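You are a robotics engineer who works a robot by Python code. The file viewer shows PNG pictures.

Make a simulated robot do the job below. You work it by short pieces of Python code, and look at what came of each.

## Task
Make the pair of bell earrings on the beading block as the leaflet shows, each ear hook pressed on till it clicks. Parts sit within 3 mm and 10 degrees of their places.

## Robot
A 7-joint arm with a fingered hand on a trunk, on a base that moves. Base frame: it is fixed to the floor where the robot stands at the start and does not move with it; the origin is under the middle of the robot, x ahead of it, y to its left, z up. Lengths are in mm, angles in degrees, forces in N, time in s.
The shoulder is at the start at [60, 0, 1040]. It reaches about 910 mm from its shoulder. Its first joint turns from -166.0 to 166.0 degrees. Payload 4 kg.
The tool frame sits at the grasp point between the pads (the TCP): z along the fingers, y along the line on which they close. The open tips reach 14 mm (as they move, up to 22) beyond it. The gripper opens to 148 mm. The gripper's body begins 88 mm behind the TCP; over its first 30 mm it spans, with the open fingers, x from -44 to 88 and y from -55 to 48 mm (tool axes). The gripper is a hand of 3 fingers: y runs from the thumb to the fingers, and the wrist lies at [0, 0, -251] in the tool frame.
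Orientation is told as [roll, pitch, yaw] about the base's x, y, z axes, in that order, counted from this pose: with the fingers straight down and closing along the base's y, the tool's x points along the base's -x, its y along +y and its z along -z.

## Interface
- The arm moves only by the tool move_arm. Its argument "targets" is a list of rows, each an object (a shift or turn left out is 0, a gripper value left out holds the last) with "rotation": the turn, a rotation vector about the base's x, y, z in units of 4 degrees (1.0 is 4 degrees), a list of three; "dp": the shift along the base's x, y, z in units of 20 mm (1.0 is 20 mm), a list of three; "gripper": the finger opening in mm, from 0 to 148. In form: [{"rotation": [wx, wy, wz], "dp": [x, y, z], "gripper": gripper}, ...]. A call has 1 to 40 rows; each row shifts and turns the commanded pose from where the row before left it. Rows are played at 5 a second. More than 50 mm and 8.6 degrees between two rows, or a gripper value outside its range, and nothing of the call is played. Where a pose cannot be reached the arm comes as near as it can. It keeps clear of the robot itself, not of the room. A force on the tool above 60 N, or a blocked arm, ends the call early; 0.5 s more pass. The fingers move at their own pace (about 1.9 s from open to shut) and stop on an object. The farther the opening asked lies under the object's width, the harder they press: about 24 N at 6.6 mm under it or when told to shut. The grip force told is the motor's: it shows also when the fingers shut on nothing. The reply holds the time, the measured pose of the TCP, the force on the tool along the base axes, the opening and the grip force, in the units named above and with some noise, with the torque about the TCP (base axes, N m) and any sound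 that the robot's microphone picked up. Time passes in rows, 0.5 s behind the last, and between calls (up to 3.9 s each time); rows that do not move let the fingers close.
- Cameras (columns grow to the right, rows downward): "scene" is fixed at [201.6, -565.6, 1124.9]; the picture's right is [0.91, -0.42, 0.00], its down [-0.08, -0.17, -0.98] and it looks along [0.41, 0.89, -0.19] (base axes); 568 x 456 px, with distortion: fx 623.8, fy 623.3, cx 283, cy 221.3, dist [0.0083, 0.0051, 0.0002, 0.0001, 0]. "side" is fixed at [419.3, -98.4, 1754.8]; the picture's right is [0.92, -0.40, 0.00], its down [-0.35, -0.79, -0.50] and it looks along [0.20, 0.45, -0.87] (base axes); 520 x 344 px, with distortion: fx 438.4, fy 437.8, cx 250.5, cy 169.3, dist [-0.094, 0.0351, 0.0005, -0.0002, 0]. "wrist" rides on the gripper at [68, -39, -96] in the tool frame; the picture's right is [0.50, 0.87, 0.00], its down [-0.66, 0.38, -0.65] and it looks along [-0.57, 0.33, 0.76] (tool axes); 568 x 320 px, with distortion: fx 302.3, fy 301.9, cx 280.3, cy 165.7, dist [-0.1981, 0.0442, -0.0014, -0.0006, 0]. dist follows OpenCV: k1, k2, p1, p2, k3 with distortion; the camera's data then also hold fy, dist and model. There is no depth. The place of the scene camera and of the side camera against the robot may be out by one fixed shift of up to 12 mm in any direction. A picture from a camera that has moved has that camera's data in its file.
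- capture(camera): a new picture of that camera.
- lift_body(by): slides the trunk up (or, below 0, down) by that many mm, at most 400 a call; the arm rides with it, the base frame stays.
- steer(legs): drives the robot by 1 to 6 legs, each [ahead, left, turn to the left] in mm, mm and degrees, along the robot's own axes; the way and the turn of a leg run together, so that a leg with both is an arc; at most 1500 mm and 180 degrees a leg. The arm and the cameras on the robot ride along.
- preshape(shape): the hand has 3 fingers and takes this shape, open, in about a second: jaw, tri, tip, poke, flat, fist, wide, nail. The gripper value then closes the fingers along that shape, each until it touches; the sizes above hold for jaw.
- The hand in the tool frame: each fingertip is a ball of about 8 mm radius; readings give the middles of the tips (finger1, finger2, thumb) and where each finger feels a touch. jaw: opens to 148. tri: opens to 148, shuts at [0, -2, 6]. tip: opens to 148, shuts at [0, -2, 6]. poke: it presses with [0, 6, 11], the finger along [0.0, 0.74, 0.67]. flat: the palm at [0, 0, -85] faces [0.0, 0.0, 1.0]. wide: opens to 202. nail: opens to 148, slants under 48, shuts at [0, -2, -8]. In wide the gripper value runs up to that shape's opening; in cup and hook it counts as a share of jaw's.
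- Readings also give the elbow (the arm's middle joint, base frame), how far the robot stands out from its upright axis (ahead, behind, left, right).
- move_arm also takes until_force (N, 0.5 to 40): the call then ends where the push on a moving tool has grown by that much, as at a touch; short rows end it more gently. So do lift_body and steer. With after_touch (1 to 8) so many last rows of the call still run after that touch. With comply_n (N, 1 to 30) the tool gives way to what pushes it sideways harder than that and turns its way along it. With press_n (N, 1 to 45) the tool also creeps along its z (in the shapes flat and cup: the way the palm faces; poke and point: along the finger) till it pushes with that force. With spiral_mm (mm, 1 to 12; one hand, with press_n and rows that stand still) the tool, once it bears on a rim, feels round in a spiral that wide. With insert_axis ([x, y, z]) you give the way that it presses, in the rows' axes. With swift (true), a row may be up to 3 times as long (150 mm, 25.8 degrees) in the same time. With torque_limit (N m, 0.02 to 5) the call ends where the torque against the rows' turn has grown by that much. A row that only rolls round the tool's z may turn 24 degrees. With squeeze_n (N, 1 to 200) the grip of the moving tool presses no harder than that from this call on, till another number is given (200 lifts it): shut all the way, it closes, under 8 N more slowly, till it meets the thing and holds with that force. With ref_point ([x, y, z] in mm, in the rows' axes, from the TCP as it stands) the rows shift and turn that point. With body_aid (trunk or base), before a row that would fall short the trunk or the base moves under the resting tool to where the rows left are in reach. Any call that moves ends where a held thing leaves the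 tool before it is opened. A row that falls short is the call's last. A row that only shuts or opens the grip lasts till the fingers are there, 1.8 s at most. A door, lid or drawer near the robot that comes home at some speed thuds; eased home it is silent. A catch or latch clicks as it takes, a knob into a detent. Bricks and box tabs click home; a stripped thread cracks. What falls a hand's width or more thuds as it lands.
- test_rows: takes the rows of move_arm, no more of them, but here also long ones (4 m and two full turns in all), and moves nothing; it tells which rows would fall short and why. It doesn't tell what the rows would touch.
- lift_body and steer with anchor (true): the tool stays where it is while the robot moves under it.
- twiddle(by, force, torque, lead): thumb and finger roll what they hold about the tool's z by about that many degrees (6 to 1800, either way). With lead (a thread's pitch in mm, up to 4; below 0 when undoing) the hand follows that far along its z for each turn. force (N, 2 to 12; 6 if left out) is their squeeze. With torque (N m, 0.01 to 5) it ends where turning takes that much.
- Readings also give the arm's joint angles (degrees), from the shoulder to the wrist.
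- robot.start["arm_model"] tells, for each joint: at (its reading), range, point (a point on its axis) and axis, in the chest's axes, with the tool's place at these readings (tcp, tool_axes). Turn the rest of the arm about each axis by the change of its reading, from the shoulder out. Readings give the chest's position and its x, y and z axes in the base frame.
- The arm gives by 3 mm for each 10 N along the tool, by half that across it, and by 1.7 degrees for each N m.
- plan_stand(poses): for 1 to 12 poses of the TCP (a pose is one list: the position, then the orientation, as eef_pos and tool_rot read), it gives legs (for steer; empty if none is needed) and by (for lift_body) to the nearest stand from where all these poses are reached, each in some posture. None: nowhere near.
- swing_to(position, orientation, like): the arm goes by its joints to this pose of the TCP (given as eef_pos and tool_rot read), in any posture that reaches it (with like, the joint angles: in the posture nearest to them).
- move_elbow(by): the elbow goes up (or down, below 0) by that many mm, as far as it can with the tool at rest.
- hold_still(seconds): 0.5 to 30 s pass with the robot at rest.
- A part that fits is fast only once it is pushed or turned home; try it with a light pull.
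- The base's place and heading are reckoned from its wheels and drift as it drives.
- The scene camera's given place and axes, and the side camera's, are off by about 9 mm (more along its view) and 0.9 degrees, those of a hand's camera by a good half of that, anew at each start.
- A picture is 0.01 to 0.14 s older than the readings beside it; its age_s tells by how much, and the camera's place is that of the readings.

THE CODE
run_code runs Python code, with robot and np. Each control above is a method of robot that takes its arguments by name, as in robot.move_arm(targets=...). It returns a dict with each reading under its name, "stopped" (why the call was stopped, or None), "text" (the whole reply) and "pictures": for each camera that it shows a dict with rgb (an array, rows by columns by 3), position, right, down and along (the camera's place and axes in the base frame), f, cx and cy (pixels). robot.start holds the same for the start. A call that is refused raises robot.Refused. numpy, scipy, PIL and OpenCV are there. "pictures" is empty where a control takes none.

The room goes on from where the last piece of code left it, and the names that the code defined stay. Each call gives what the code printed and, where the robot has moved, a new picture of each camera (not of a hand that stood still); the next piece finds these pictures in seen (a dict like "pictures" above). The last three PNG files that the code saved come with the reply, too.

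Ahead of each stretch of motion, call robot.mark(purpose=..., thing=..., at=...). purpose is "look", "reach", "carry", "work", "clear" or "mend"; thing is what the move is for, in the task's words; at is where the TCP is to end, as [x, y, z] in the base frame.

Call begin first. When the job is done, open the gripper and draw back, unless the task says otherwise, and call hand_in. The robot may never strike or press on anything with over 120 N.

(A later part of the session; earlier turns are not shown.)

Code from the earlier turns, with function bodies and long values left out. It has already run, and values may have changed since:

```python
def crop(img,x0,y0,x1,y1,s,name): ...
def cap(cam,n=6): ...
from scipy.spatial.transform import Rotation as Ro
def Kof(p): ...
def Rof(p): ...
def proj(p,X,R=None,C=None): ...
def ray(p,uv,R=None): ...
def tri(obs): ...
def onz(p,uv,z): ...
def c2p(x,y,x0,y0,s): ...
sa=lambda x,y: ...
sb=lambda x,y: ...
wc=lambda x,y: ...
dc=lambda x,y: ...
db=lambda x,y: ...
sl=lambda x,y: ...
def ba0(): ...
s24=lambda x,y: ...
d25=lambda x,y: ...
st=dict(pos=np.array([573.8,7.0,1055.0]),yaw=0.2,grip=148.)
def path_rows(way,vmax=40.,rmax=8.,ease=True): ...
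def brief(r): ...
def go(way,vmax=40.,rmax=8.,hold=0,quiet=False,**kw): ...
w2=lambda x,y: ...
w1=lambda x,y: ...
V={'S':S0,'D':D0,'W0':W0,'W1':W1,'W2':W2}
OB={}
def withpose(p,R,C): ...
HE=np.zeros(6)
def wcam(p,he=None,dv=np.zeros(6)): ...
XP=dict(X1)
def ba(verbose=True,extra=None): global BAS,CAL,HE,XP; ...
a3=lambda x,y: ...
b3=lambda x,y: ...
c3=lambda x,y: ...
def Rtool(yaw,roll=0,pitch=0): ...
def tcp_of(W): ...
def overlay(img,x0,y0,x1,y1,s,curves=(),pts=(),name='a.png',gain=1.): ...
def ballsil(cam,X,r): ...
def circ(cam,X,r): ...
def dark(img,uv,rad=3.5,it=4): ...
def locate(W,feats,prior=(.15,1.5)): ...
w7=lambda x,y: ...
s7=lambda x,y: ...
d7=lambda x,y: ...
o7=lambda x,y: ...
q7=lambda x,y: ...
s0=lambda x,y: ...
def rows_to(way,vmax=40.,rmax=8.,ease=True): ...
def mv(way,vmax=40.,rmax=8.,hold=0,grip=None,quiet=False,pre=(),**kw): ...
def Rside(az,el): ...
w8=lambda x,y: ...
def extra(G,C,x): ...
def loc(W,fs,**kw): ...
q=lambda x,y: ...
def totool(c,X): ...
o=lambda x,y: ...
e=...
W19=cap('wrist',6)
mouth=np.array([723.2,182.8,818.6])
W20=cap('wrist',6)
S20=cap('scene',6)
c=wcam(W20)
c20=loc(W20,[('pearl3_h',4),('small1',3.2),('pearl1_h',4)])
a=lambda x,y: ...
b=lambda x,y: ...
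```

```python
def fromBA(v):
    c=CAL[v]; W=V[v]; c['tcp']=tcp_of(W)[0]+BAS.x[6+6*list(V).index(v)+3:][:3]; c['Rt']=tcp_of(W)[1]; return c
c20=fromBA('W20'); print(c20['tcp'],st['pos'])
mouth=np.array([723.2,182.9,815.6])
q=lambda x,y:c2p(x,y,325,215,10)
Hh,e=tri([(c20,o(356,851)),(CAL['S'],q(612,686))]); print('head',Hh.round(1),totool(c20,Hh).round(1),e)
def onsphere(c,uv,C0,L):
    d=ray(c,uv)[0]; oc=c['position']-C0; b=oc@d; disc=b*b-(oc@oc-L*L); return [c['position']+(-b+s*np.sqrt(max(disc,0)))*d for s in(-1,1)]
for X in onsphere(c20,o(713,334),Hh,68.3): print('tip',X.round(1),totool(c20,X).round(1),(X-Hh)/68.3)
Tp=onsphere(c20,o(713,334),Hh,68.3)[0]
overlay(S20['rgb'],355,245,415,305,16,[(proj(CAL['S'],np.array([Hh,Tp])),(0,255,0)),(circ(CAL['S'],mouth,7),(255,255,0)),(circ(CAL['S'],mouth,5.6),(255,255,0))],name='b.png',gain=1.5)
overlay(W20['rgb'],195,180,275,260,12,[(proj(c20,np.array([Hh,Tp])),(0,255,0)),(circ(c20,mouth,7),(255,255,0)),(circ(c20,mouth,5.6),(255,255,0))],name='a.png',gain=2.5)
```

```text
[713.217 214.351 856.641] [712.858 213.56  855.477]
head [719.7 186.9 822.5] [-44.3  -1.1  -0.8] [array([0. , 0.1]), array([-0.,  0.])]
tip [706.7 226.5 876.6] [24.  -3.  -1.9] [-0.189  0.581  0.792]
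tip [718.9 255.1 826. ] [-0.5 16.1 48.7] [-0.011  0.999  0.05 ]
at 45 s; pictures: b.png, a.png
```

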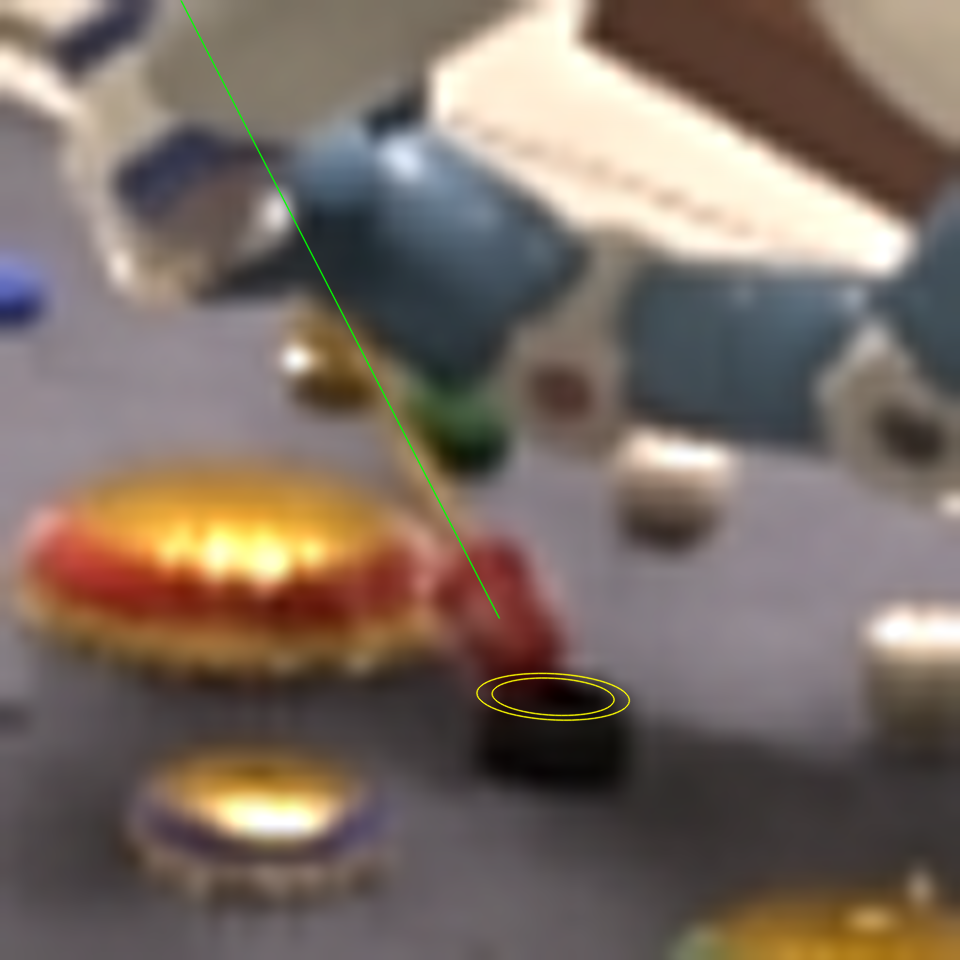

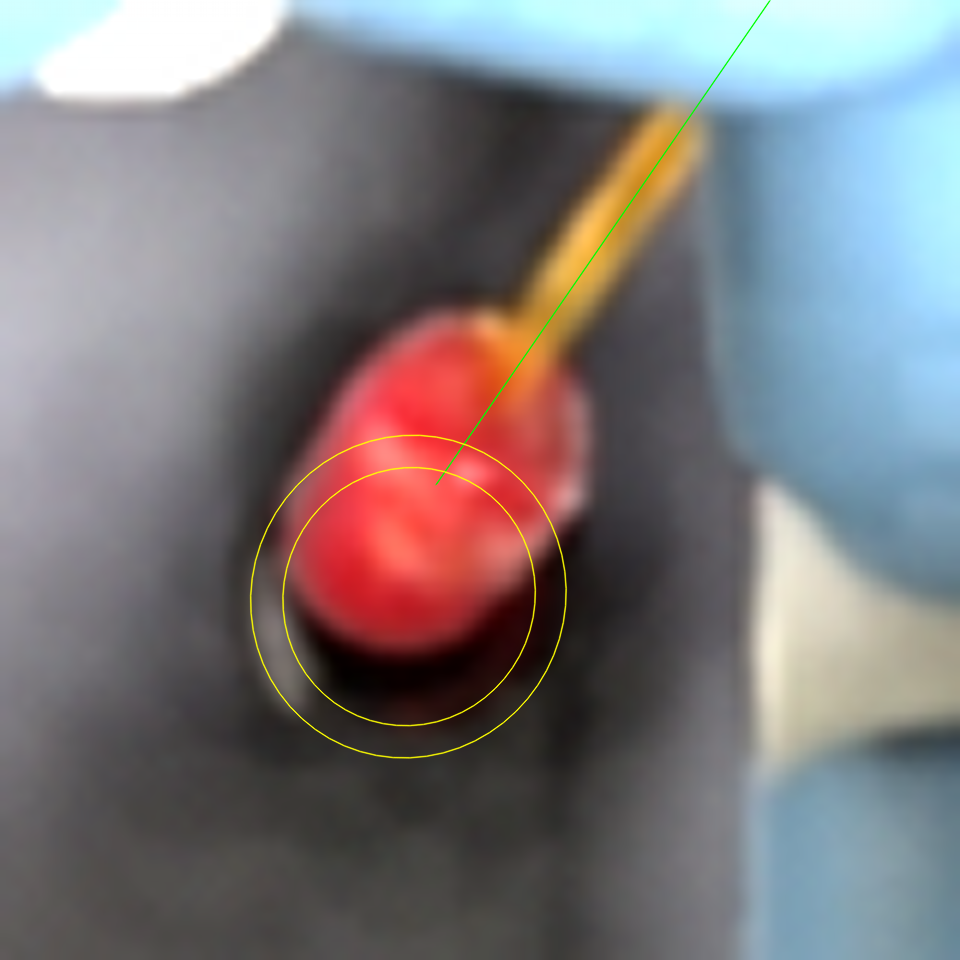

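```python
c19=loc(W19,[('pearl2_h',3.5),('pearl3_h',3.5),('pearl1_h',5),('mid2',3)])
q19=lambda x,y:c2p(x,y,325,235,12)
for n,a_,b_ in [('f1 distal',o(893,434),q19(262,440)),('f1 knuckle',np.array([428,161.5]),q19(137,207))]:
    X,e=tri([(c19,a_),(CAL['S'],b_)]); t=totool(c19,X); print(n,t.round(1),'r',t[0]*.866+t[1]*.5,'lat',t[0]*.5-t[1]*.866,e)
def chain(i,r_extra=0):
    az=np.radians([30,150,270][i]); u=np.array([np.cos(az),np.sin(az),0])
    return [u*(r+r_extra*k)+[0,0,z] for r,z,k in [(7,-8,1),(28,-15,1),(49,-43,.7),(36,-88,0)]]
for k,cc in (('S',CAL['S']),):
    cur=[(proj(cc,np.array(chain(i))@c20['Rt'].T+c20['tcp']),(0,255,0)) for i in range(3)]
    cur+=[(ballsil(cc,c20['Rt']@x+c20['tcp'],11),(255,255,0)) for x in chain(1)]
    overlay(S20['rgb'],325,215,455,315,10,cur,name='b.png',gain=1.3)
ch_t=np.array([0,-2.3,-1.5])
for el,L in [(38,51.3),(25,51.5),(15,53.5),(4,58)]:
    R=Rside(105,el); T=mouth+L*R[:,0]-R@ch_t
    print(el,T.round(1),[(R@x+T).round(0) for x in chain(1)],(R@chain(1,6)[2]+T).round(0),(R@[0,0,-251]+T).round())
```

```text
f1 distal [ 29.5   6.9 -14. ] r 28.979007966216287 lat 8.777067753044996 [array([ 0. , -0.2]), array([ 0., -0.])]
f1 knuckle [ 48.1  16.7 -40.8] r 49.945949026964556 lat 9.590647906703175 [array([-0.1,  0.7]), array([-0.1,  0.1])]
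38 [716.9 215.1 855.1] [array([723., 206., 855.]), array([737., 193., 845.]), array([756., 164., 848.]), array([757., 134., 885.])] [759. 162. 845.] [ 768.   24. 1010.]
25 [719.4 205.8 861.6] [array([725., 197., 860.]), array([739., 186., 846.]), array([758., 157., 841.]), array([761., 121., 871.])] [760. 156. 838.] [778. -14. 968.]
15 [721.5 198.3 866.9] [array([727., 190., 863.]), array([740., 182., 847.]), array([759., 154., 837.]), array([763., 113., 860.])] [761. 154. 834.] [784. -36. 932.]
4 [724.  188.8 873.4] [array([730., 182., 868.]), array([742., 176., 850.]), array([760., 151., 834.]), array([765., 107., 848.])] [762. 151. 830.] [789. -53. 891.]
at 45 s; pictures: b.png
```

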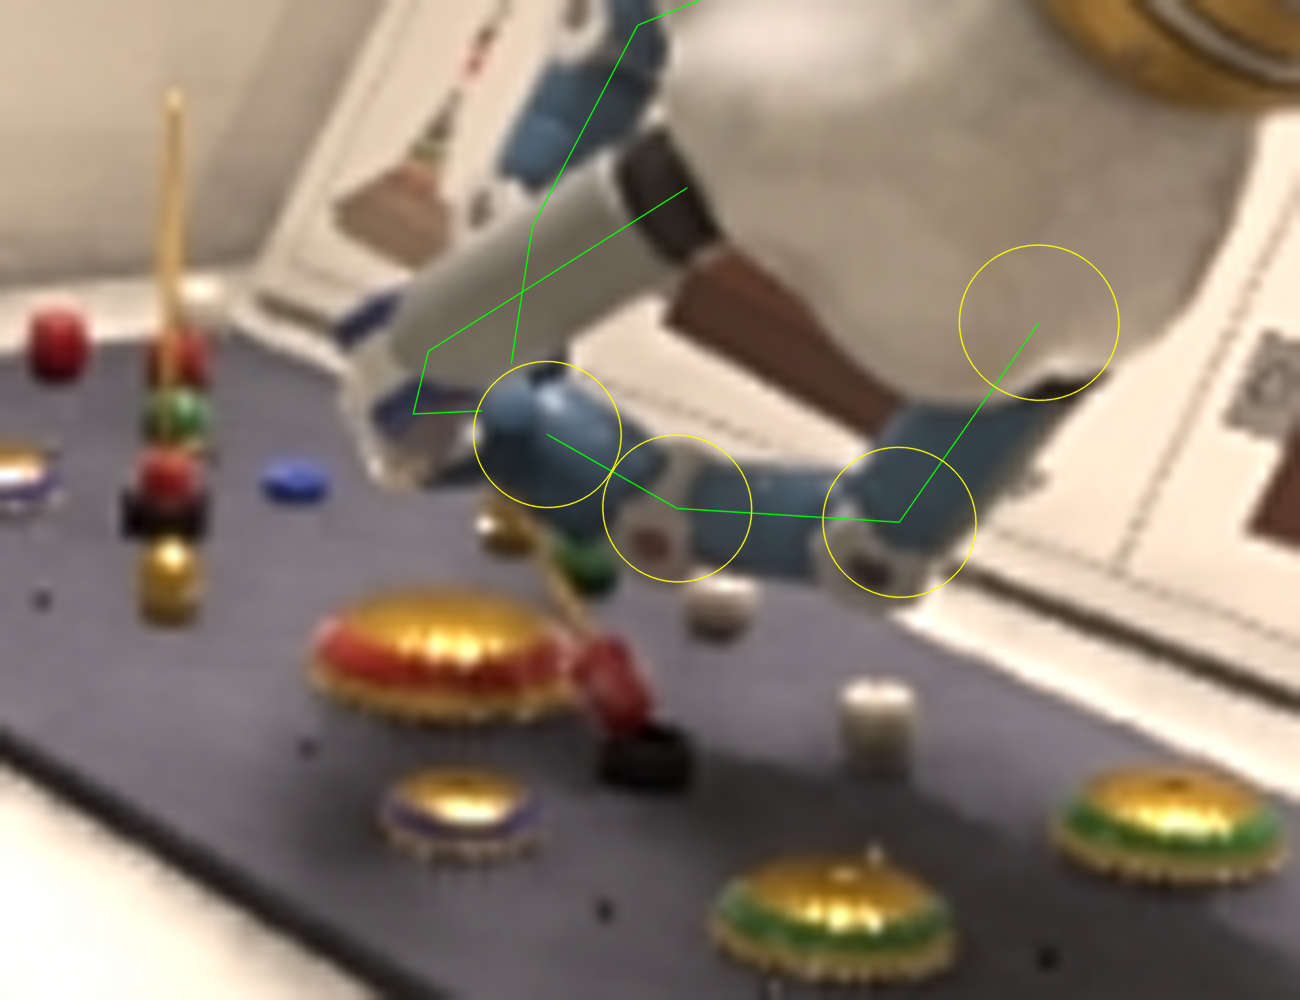

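```python
print('frame post',tri([(CAL['W1'],d25(355,608)),(CAL['D'],d25(1195,660))]),'frame corner',tri([(CAL['W1'],d25(432,445)),(CAL['D'],d25(1063,724))]))
off=c20['tcp']-st['pos']
def ladder(el,az,L,m=mouth):
    R=Rside(az,el); return (m+L*R[:,0]-R@ch_t-off,R,None)
way=[ladder(30,104,52,mouth+[-1.5,0,0]),ladder(20,102,52.5)]
robot.mark(purpose='mend',thing='tipped head pin',at=list(way[-1][0]))
r=mv(way,vmax=4,rmax=3,hold=2)
W21=cap('wrist',5); S21=cap('scene',6)
overlay(W21['rgb'],160,50,400,290,5,name='a.png',gain=1.6)
overlay(S21['rgb'],335,215,455,315,10,name='b.png',gain=1.5)
```

```text
frame post (array([977.86 , -26.376, 873.112]), [array([-0.1, -0. ]), array([-0., -0.])]) frame corner (array([876.733, -19.358, 800.371]), [array([-0.2, -0.1]), array([-0.1, -0.2])])
cmd [721.06 201.53 863.26]
{'t': 46.6, 'stopped': None, 'eef_pos': [720.4, 202.6, 863.1], 'tool_rot': [0.1, 69.4, -77.9], 'contact_force': [0.1, -0.2, 0.2], 'gripper_width': 0.0, 'finger_force': 5.1}
   mean force: [0.27, 0.5, -0.12]
   fingertips: [[6.9, 3.2, -8.9], [-6.1, 2.6, -7.3], [-0.5, -7.1, -9.1]]
   touch: [-, -, [-1.0, -3.1, -2.0]]
   joint angles: [29.5, 60.6, 18.3, 82.7, 42.2, 82.5, -50.1]
   joints allow a turn about the tool's z of: [230.0, -180.0]
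   chest position: [198.3, 132.8, 1040.5]
at 47 s; pictures: scene, wrist, side, a.png, b.png
```

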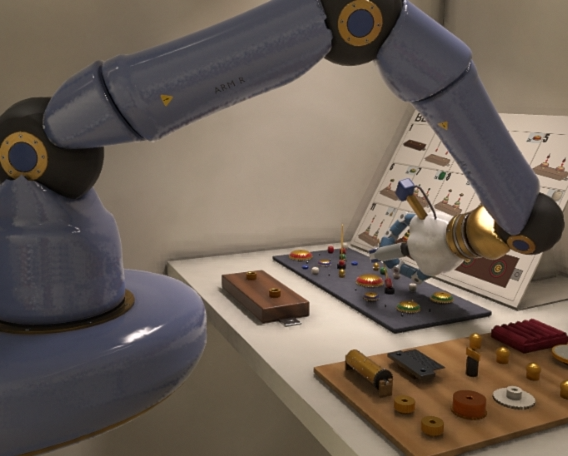

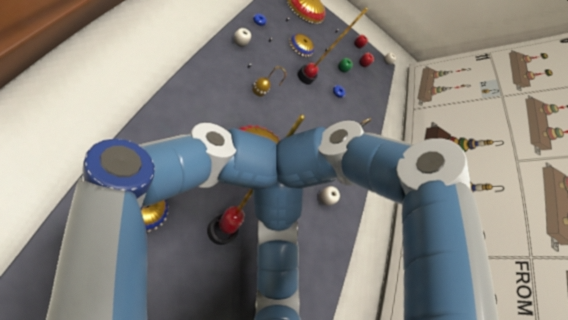

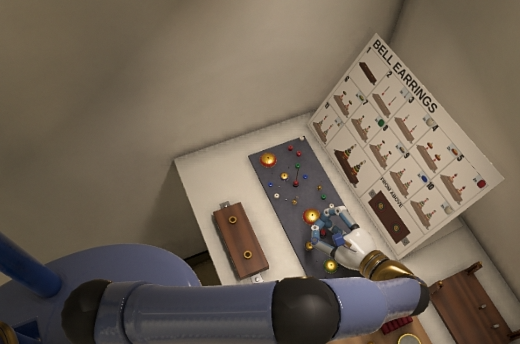

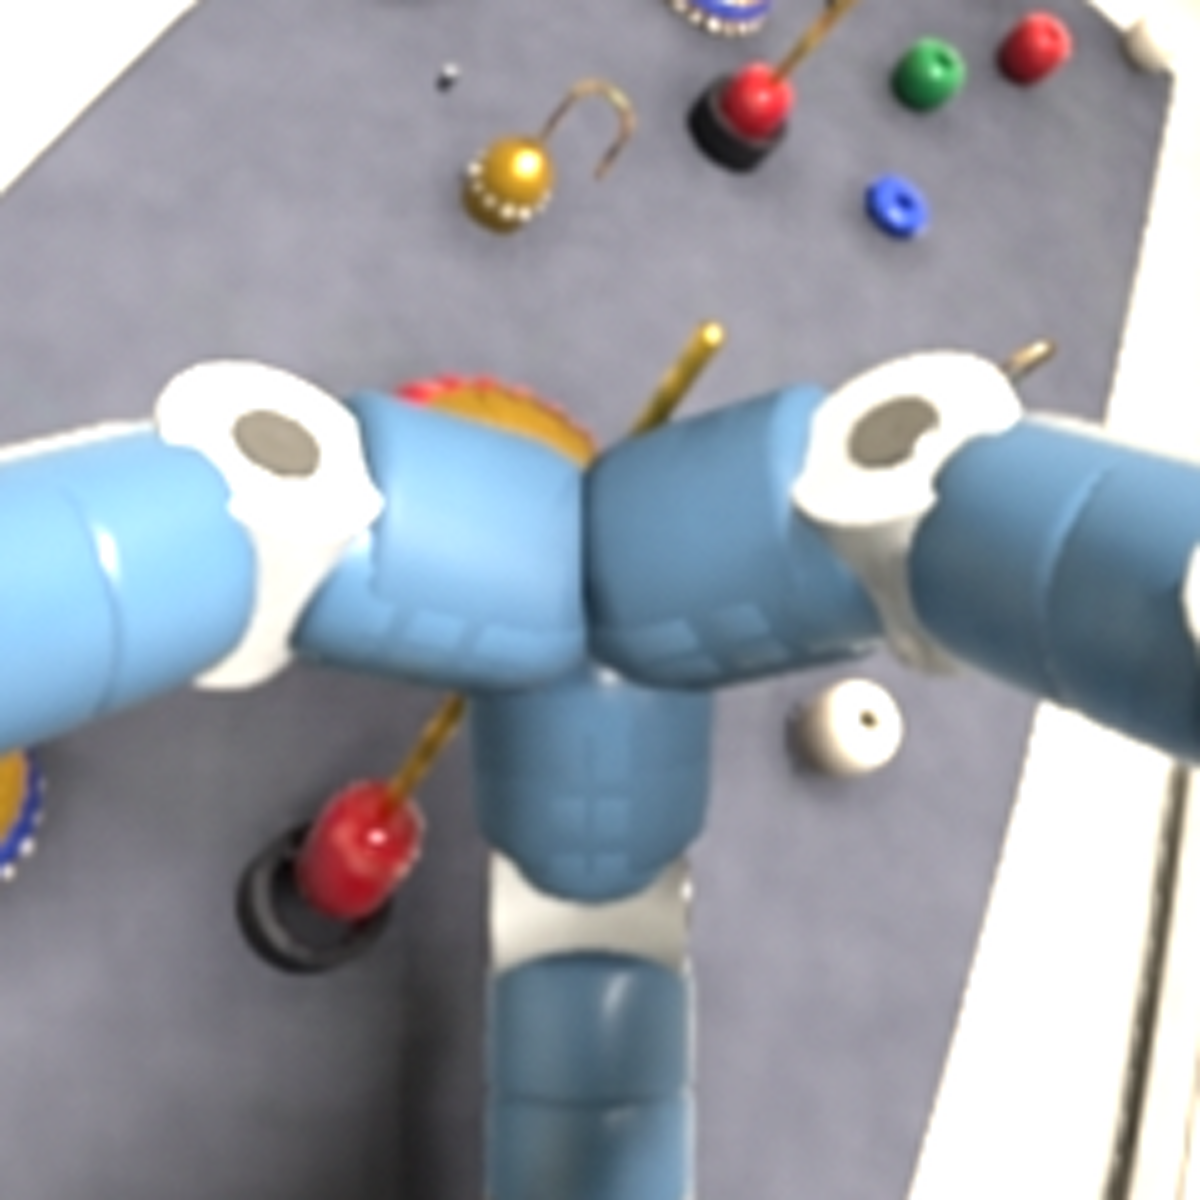

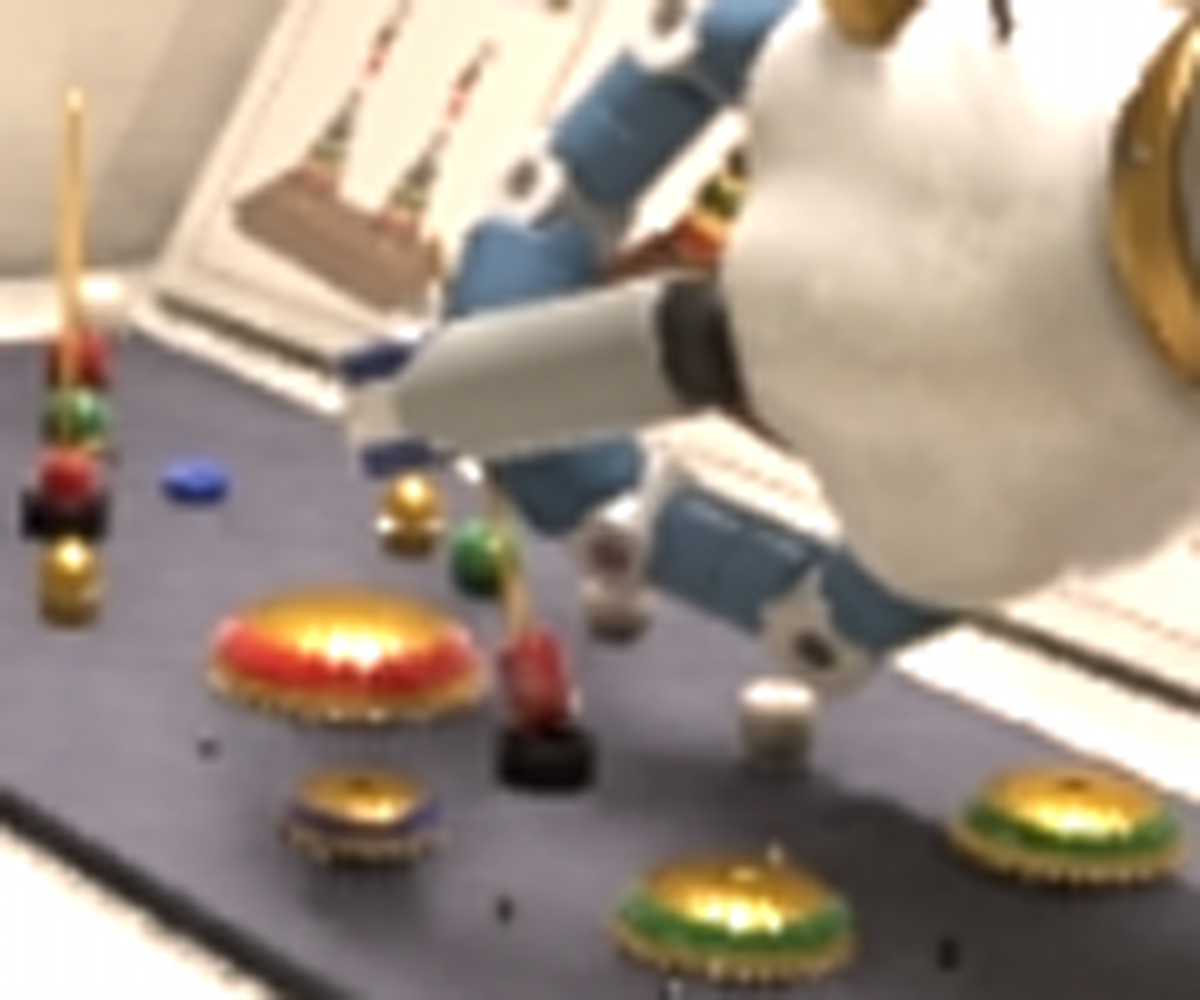

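```python
h_t=np.array([-44.3,-1.1,-0.8]); a_t=np.array([68.3,-1.9,-1.1]); a_t/=np.linalg.norm(a_t); b_t=h_t-7*a_t
def basepose(B,az,el):
    R=Rside(az,el); return (np.array(B,float)-R@b_t-off,R,None)
sk=XP['sockR']
way=[basepose([722,183,832],102,18),basepose([700,185,846],103,16),basepose([560,200,848],108,5),basepose([sk[0],sk[1],sk[2]+6],108,4)]
print(robot.test_rows(targets=rows_to(way,15,4)[0])['text'])
robot.mark(purpose='carry',thing='right head pin',at=list(way[-1][0]))
r=mv(way,vmax=15,rmax=4,hold=2)
W22=cap('wrist',6); S22=cap('scene',8)
overlay(W22['rgb'],0,0,568,320,2.5,name='c.png',gain=1.)
overlay(W22['rgb'],160,90,340,290,6,name='a.png',gain=1.2)
overlay(S22['rgb'],235,215,335,315,10,name='b.png',gain=1.3)
```

```text
every row is in reach
fingertips at the last pose, as now bent (base frame): [[549.0, 199.0, 896.0], [549.0, 199.0, 883.0], [539.0, 195.0, 889.0]]
cmd [543.63 204.94 888.34]
{'t': 50.2, 'stopped': None, 'eef_pos': [542.9, 205.6, 887.6], 'tool_rot': [0.7, 85.5, -71.6], 'contact_force': [0.4, -0.2, -0.8], 'gripper_width': 0.0, 'finger_force': 4.3}
   mean force: [0.28, -0.1, -0.22]
   fingertips: [[6.9, 3.2, -8.9], [-6.1, 2.6, -7.3], [-0.5, -7.1, -9.1]]
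   touch: [-, -, [0.5, -3.3, -1.9]]
   joint angles: [41.2, 54.8, 19.1, 114.5, 39.0, 84.7, -70.3]
   joints allow a turn about the tool's z of: [260.0, -180.0]
   chest position: [197.6, 132.8, 1038.6]
at 50 s; pictures: scene, wrist, side, c.png, a.png, b.png
```

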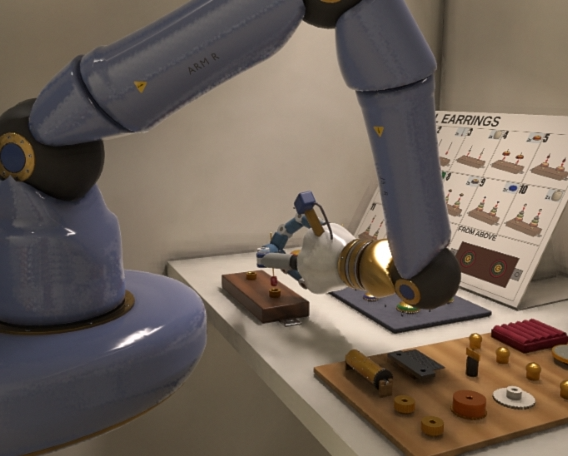

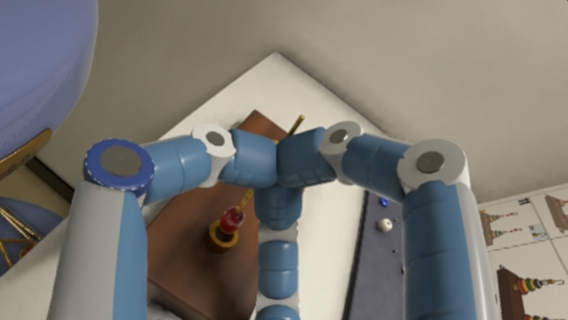

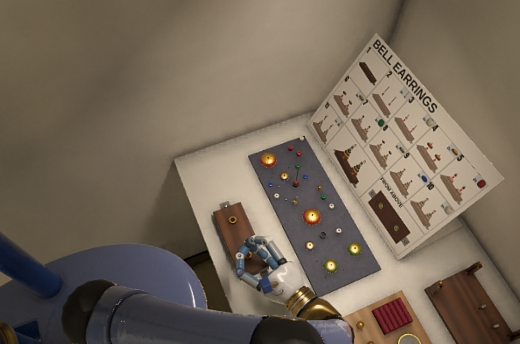

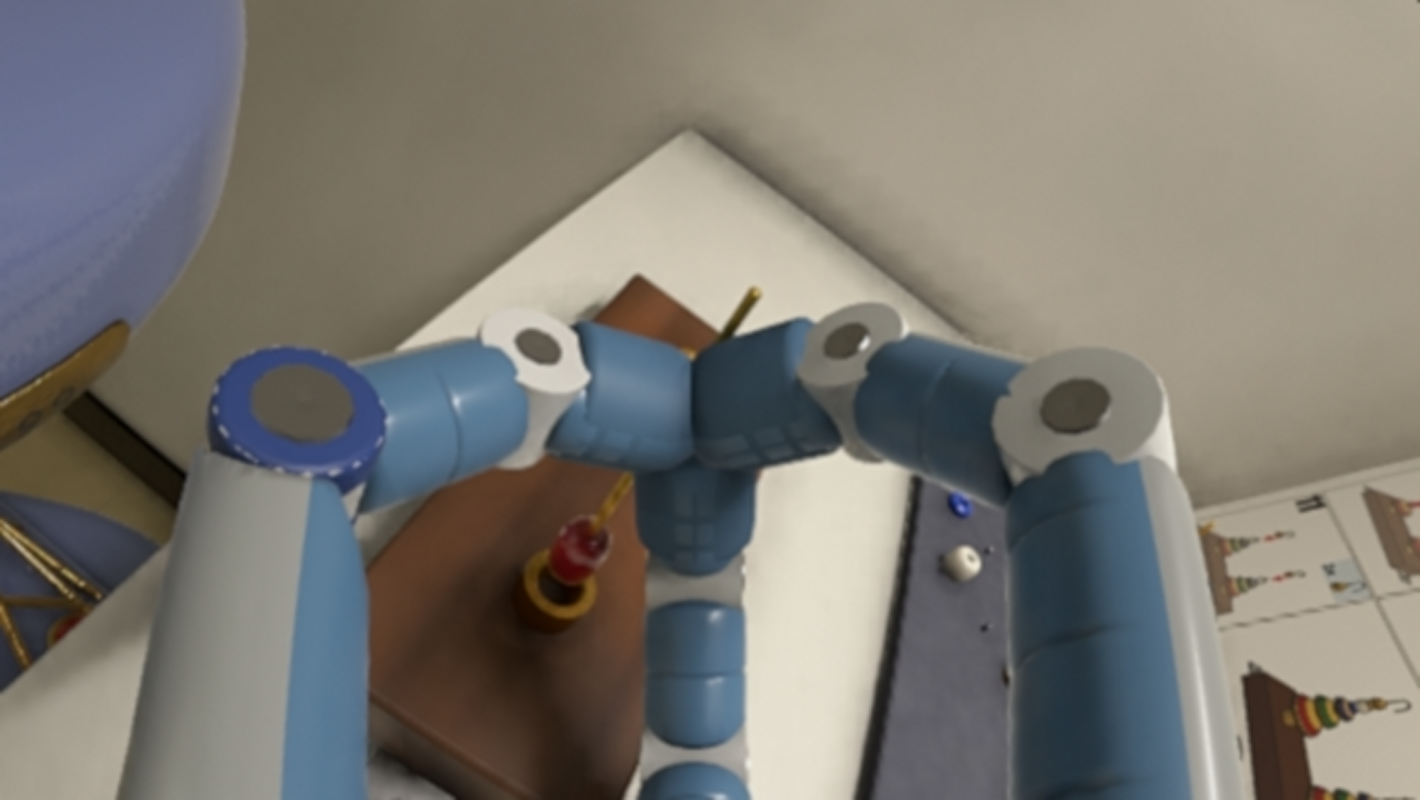

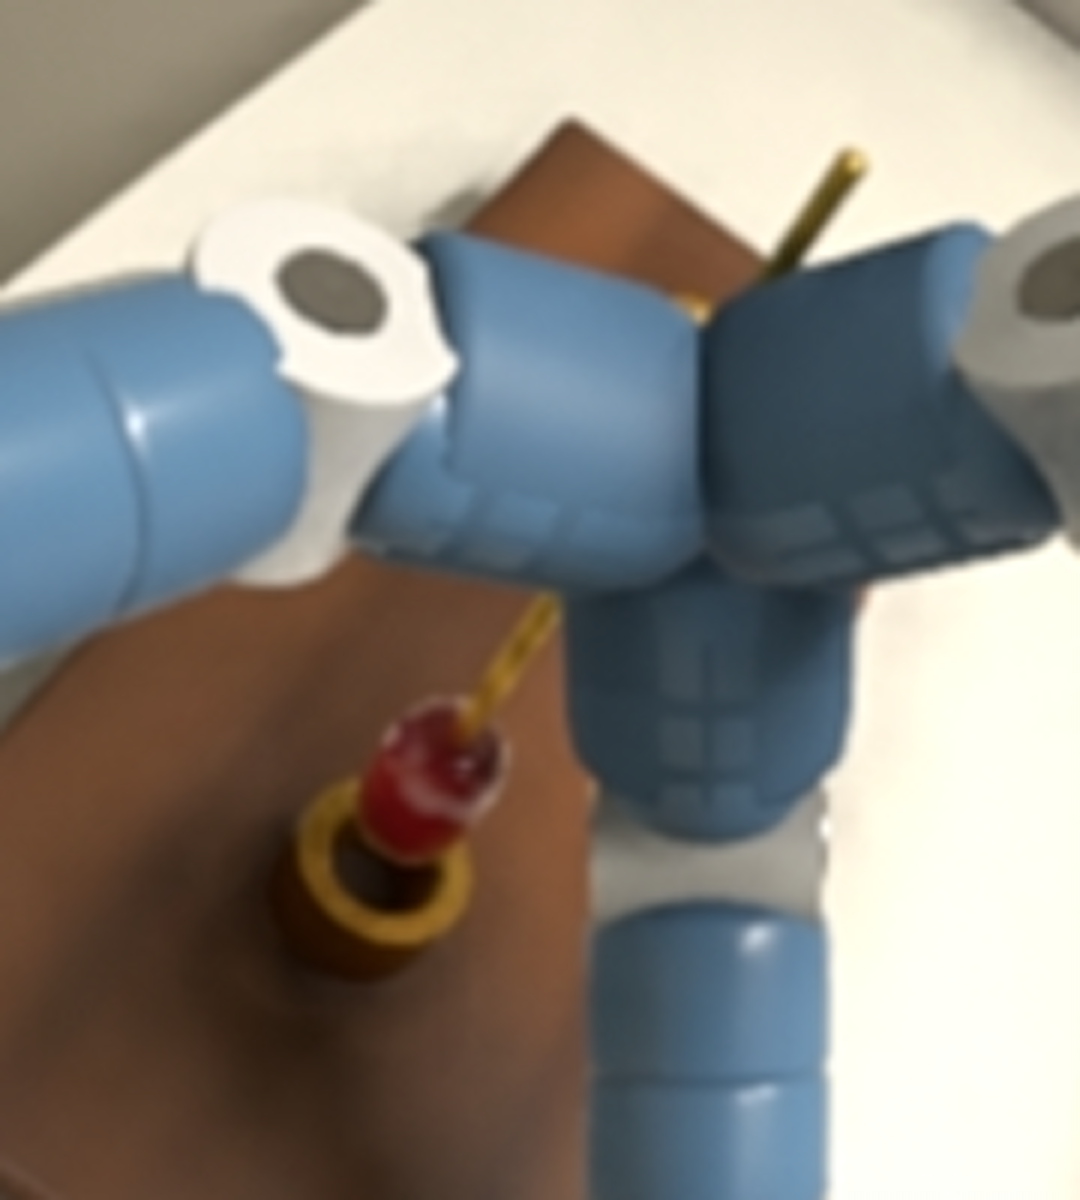

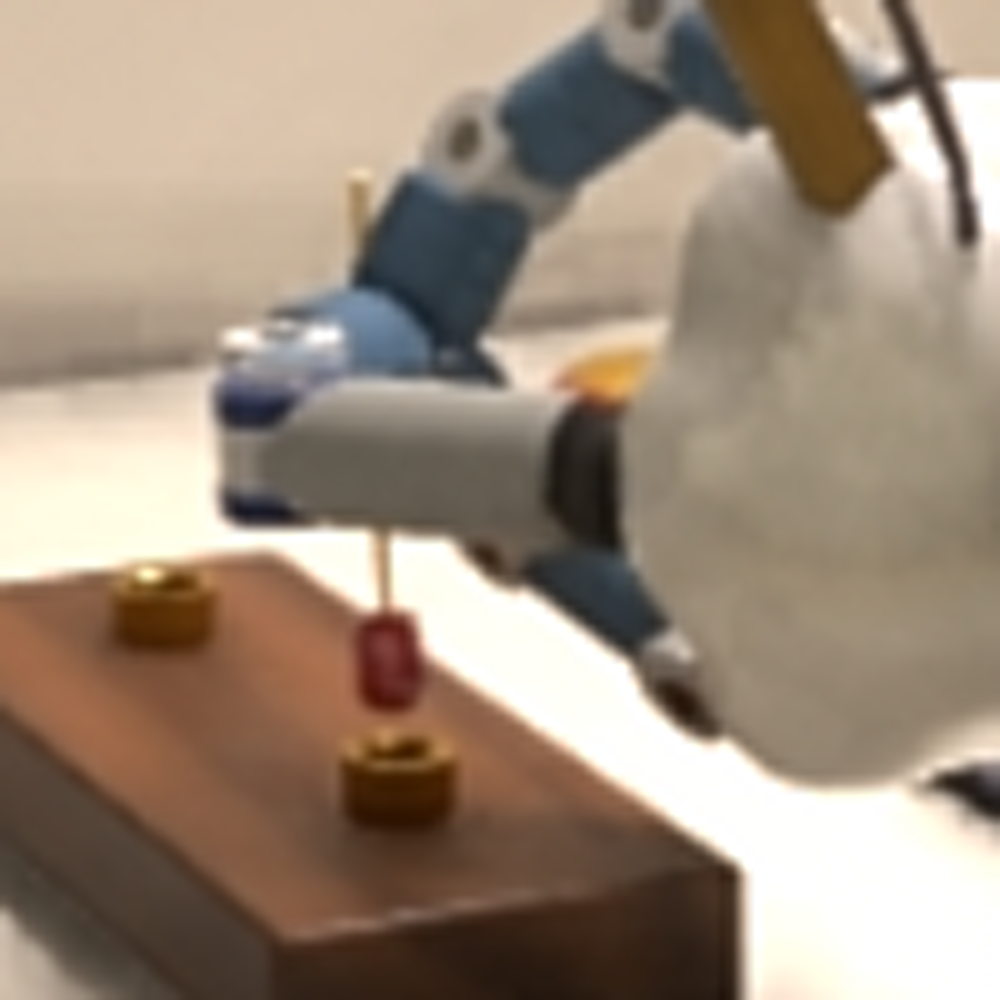

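```python
o2=lambda x,y:c2p(x,y,160,90,6); q2=lambda x,y:c2p(x,y,235,215,10)
c=wcam(W22)
F={'sockR':(o2(385,863),.3),'blkFL':(o2(572,117),.5),'pearl1_h':(dark(W22['f32'],d25(970,564),3),.3)}
c22=locate(W22,F); c22['Rt']=tcp_of(W22)[1]; print(c22['tcp'],c22['res'],c22['d'][3:])
Sk,e=tri([(c22,o2(385,863)),(CAL['S'],q2(400,752))]); print('sock',Sk.round(2),e,XP['sockR'])
Hh,e=tri([(c22,o2(432,781)),(CAL['S'],q2(389,661))]); print('head',Hh.round(2),totool(c22,Hh).round(1),e)
Tp,e=tri([(c22,o2(851,161)),(CAL['S'],q2(359,177))]); print('tip',Tp.round(2),totool(c22,Tp).round(1),e,np.linalg.norm(Tp-Hh))
ax=(Tp-Hh)/np.linalg.norm(Tp-Hh); B=Hh-7*ax; print('base-sock',B-Sk,ax)
overlay(W22['rgb'],195,195,265,265,14,[(circ(c22,Sk,8),(255,255,0)),(circ(c22,Sk,5.3),(255,255,0))]+[(circ(c22,Hh+k*ax,4.9),(0,255,0)) for k in (-4,4)],name='a.png',gain=1.6)
overlay(S22['rgb'],255,265,295,305,22,[(circ(CAL['S'],Sk,8),(255,255,0)),(circ(CAL['S'],Sk,5.3),(255,255,0))]+[(circ(CAL['S'],Hh+k*ax,4.9),(0,255,0)) for k in (-4,4)],name='b.png',gain=1.5)
```

```text
[542.581 206.053 889.104] {'sockR': array([ 0.04, -0.08]), 'blkFL': array([-0.17, -0.13]), 'pearl1_h': array([-0.  ,  0.13])} [-1.268  1.626  1.184]
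sock [544.68 201.31 832.18] [array([0.2, 0.4]), array([-0.2, -0. ])] [544.447 201.398 832.381]
head [543.25 201.46 845.57] [-43.8  -0.8  -1.1] [array([0.1, 0.3]), array([-0.1, -0. ])]
tip [539.19 201.1  915.15] [25.7 -4.7 -5.7] [array([-0. ,  0.1]), array([-0., -0.])] 69.69613058341506
base-sock [-1.021  0.183  6.401] [-0.058 -0.005  0.998]
at 50 s; pictures: a.png, b.png
```

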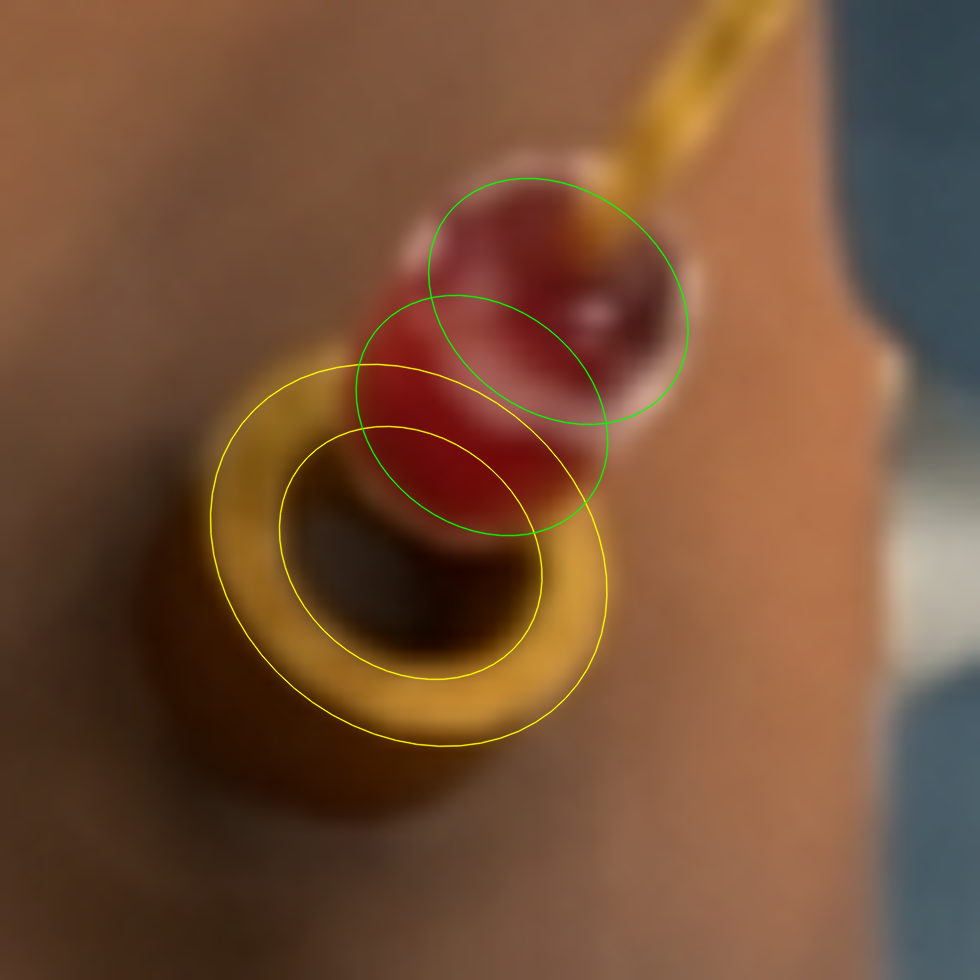

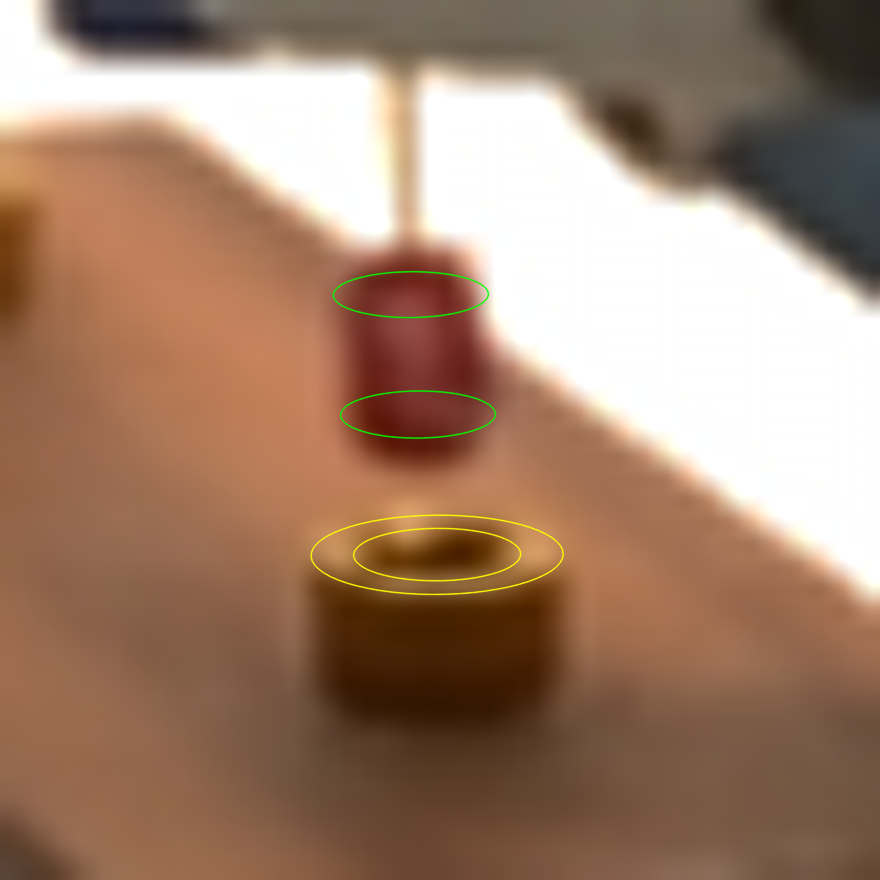

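```python
Sk2=Sk+np.array([-0.05,0.3,0])
def about(B_now,B_new,rot):
    Rd=rot.as_matrix(); T=c22['tcp']; Tn=B_new+Rd@(T-B_now)
    return (st['pos']+Tn-T,Rd@st['R'],None),Tn,Rd@c22['Rt']
fix=Ro.align_vectors([[0,0,1]],[ax])[0]
for daz in (0,12,22):
    rot=Ro.from_euler('z',daz,degrees=True)*fix
    w,Tn,Rn=about(B,Sk2-[0,0,6],rot)
    print(daz,Tn.round(1),[(Rn@x+Tn).round(0) for x in chain(1)],(Rn@chain(1,5)[2]+Tn).round(0),(Rn@[0,0,-251]+Tn).round())
```

```text
0 [546.5 206.4 876.7] [array([552., 199., 871.]), array([564., 195., 853.]), array([582., 170., 836.]), array([590., 126., 850.])] [583. 170. 833.] [625. -32. 893.]
12 [545.5 206.7 876.7] [array([552., 201., 871.]), array([565., 199., 853.]), array([588., 178., 836.]), array([605., 137., 850.])] [589. 179. 833.] [671. -10. 893.]
22 [544.6 206.8 876.7] [array([552., 202., 871.]), array([565., 202., 853.]), array([591., 186., 836.]), array([615., 149., 850.])] [592. 187. 833.] [706.  15. 893.]
at 50 s; pictures: none, as the robot has not moved
```

```python
rot=Ro.from_euler('z',20,degrees=True)*fix
w,Tn,Rn=about(B,Sk2+[0,0,2.5],rot)
robot.mark(purpose='carry',thing='right head pin',at=list(w[0]))
r=mv([w],vmax=3,rmax=4,hold=2)
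W23=cap('wrist',6); S23=cap('scene',8)
overlay(W23['rgb'],195,195,265,265,14,name='a.png',gain=1.6)
overlay(S23['rgb'],250,225,300,305,14,[(circ(CAL['S'],Sk,8),(255,255,0))],name='b.png',gain=1.3)
```

```text
cmd [545.79 205.66 884.39]
{'t': 52.1, 'stopped': None, 'eef_pos': [544.9, 207.1, 884.8], 'tool_rot': [-42.4, 85.3, -94.3], 'contact_force': [1.0, 0.2, -0.5], 'gripper_width': 0.0, 'finger_force': 4.9}
   mean force: [0.2, 0.11, 0.0]
   fingertips: [[6.9, 3.2, -8.9], [-6.1, 2.6, -7.3], [-0.5, -7.1, -9.1]]
   touch: [-, -, [0.4, -2.7, -1.5]]
   joint angles: [31.3, 60.4, 20.0, 100.1, 28.2, 96.4, -61.6]
   joints allow a turn about the tool's z of: [250.0, -180.0]
   chest position: [197.5, 132.9, 1038.6]
at 52 s; pictures: scene, wrist, side, a.png, b.png
```

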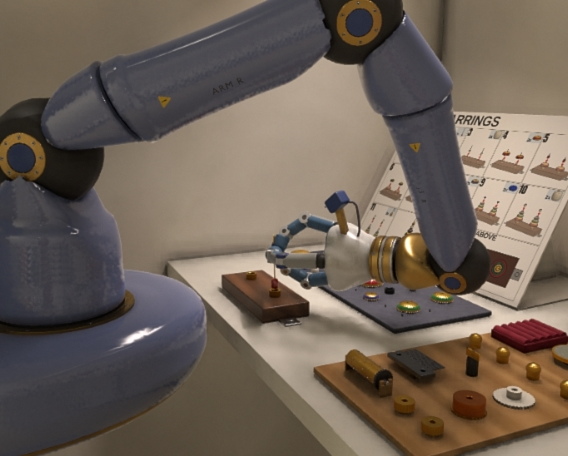

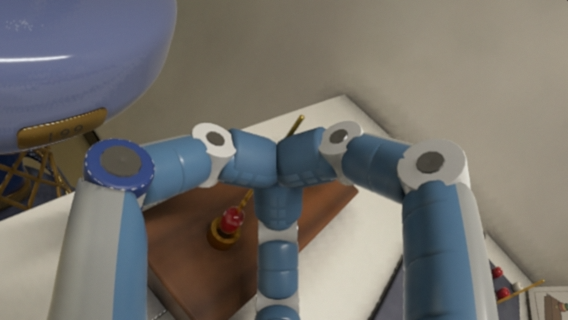

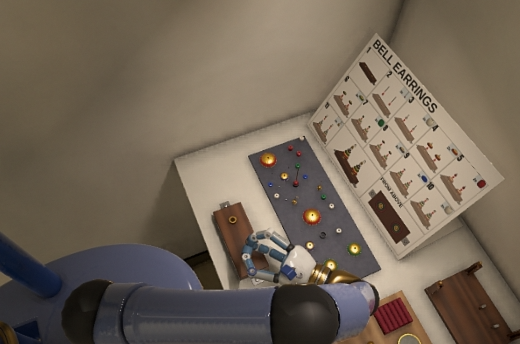

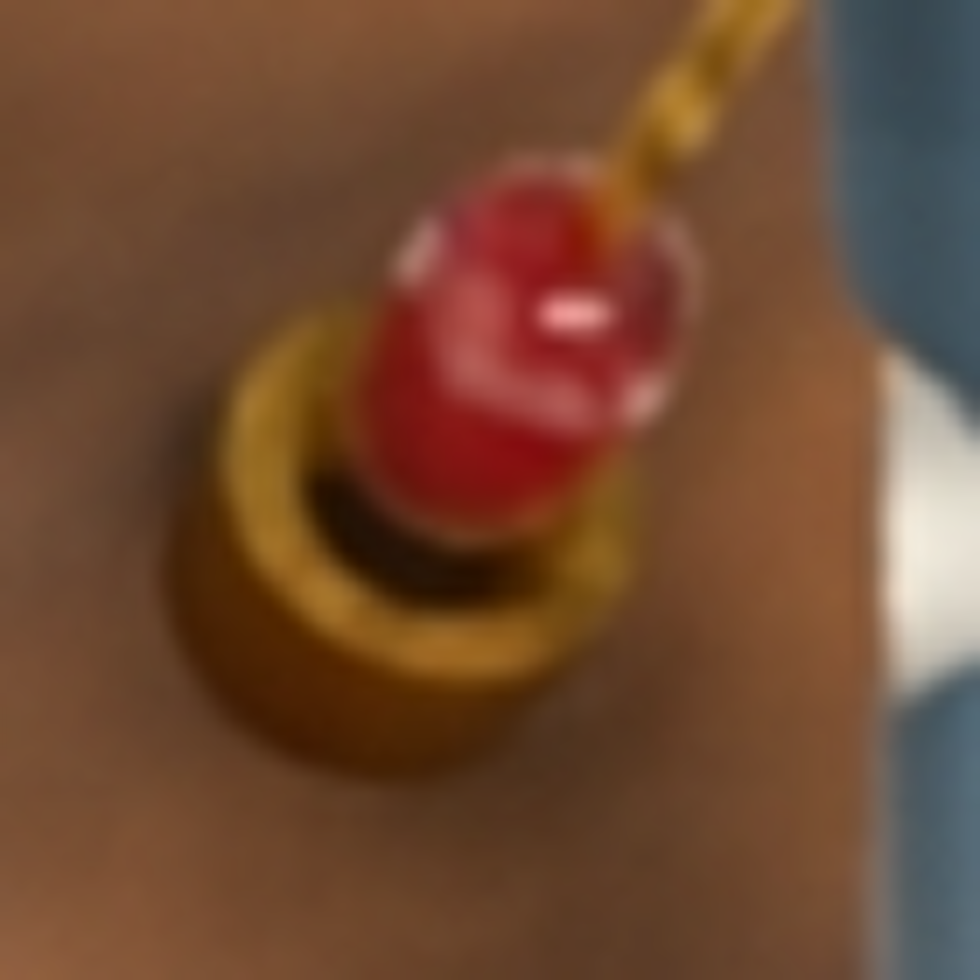

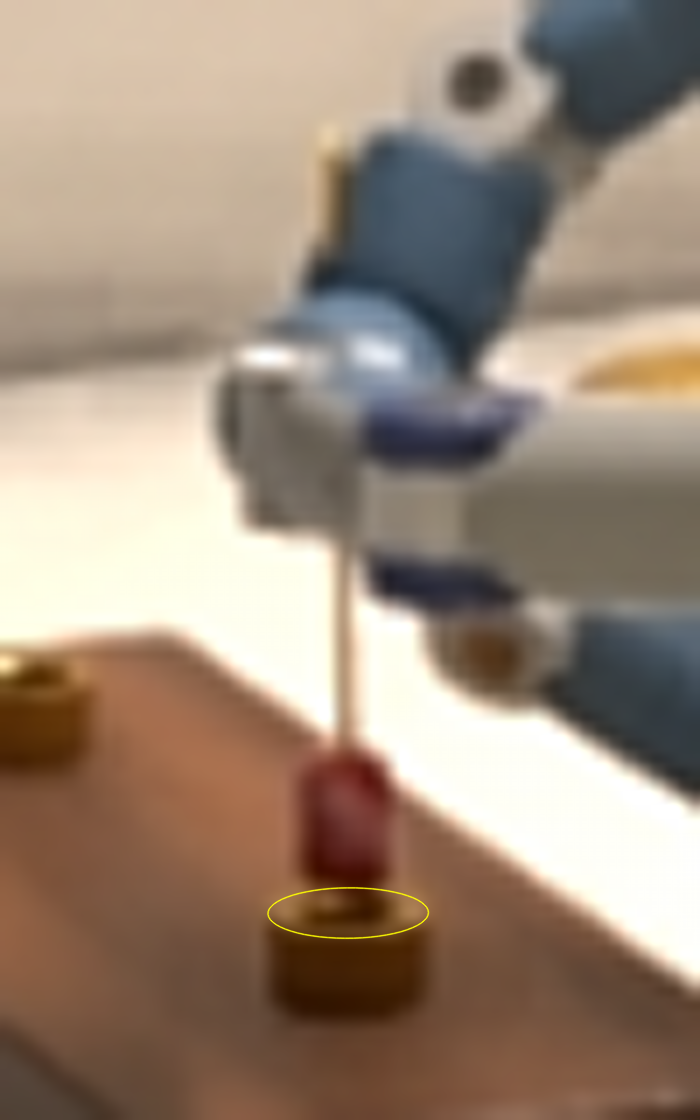

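```python
o3=lambda x,y:c2p(x,y,195,195,14); q3=lambda x,y:c2p(x,y,250,225,14)
c23=locate(W23,{'sockR':(o3(431,490),.3)}); c23['Rt']=tcp_of(W23)[1]
Sk3,e=tri([(c23,o3(431,490)),(CAL['S'],q3(348,913))]); print('sock',Sk3.round(2),e)
Hh,e=tri([(c23,o3(524,350)),(CAL['S'],q3(346,818))]); print('head',Hh.round(2),totool(c23,Hh).round(1),e)
Tp,e=tri([(c23,o2(851,161)),(CAL['S'],q3(330,132))]); print('tip',Tp.round(2),totool(c23,Tp).round(1),e,np.linalg.norm(Tp-Hh))
ax=(Tp-Hh)/np.linalg.norm(Tp-Hh); B=Hh-7*ax; print('base-sock',B-Sk3,ax)
overlay(W23['rgb'],195,195,265,265,14,[(circ(c23,Sk3,8),(255,255,0)),(circ(c23,Sk3,5.3),(255,255,0))]+[(circ(c23,Hh+k*ax,5),(0,255,0)) for k in (-4.5,4.5)],name='a.png',gain=1.6)
```

```text
sock [544.57 201.35 832.22] [array([-0. ,  0.3]), array([-0.1, -0.1])]
head [544.49 201.56 842.08] [-43.8  -0.6  -0.8] [array([-0. ,  0.4]), array([-0.1, -0.1])]
tip [544.02 202.53 911.54] [25.5 -4.2 -4.1] [array([ 0.5, -1.2]), array([0.2, 0.3])] 69.46948317082436
base-sock [-0.033  0.109  2.864] [-0.007  0.014  1.   ]
at 52 s; pictures: a.png
```

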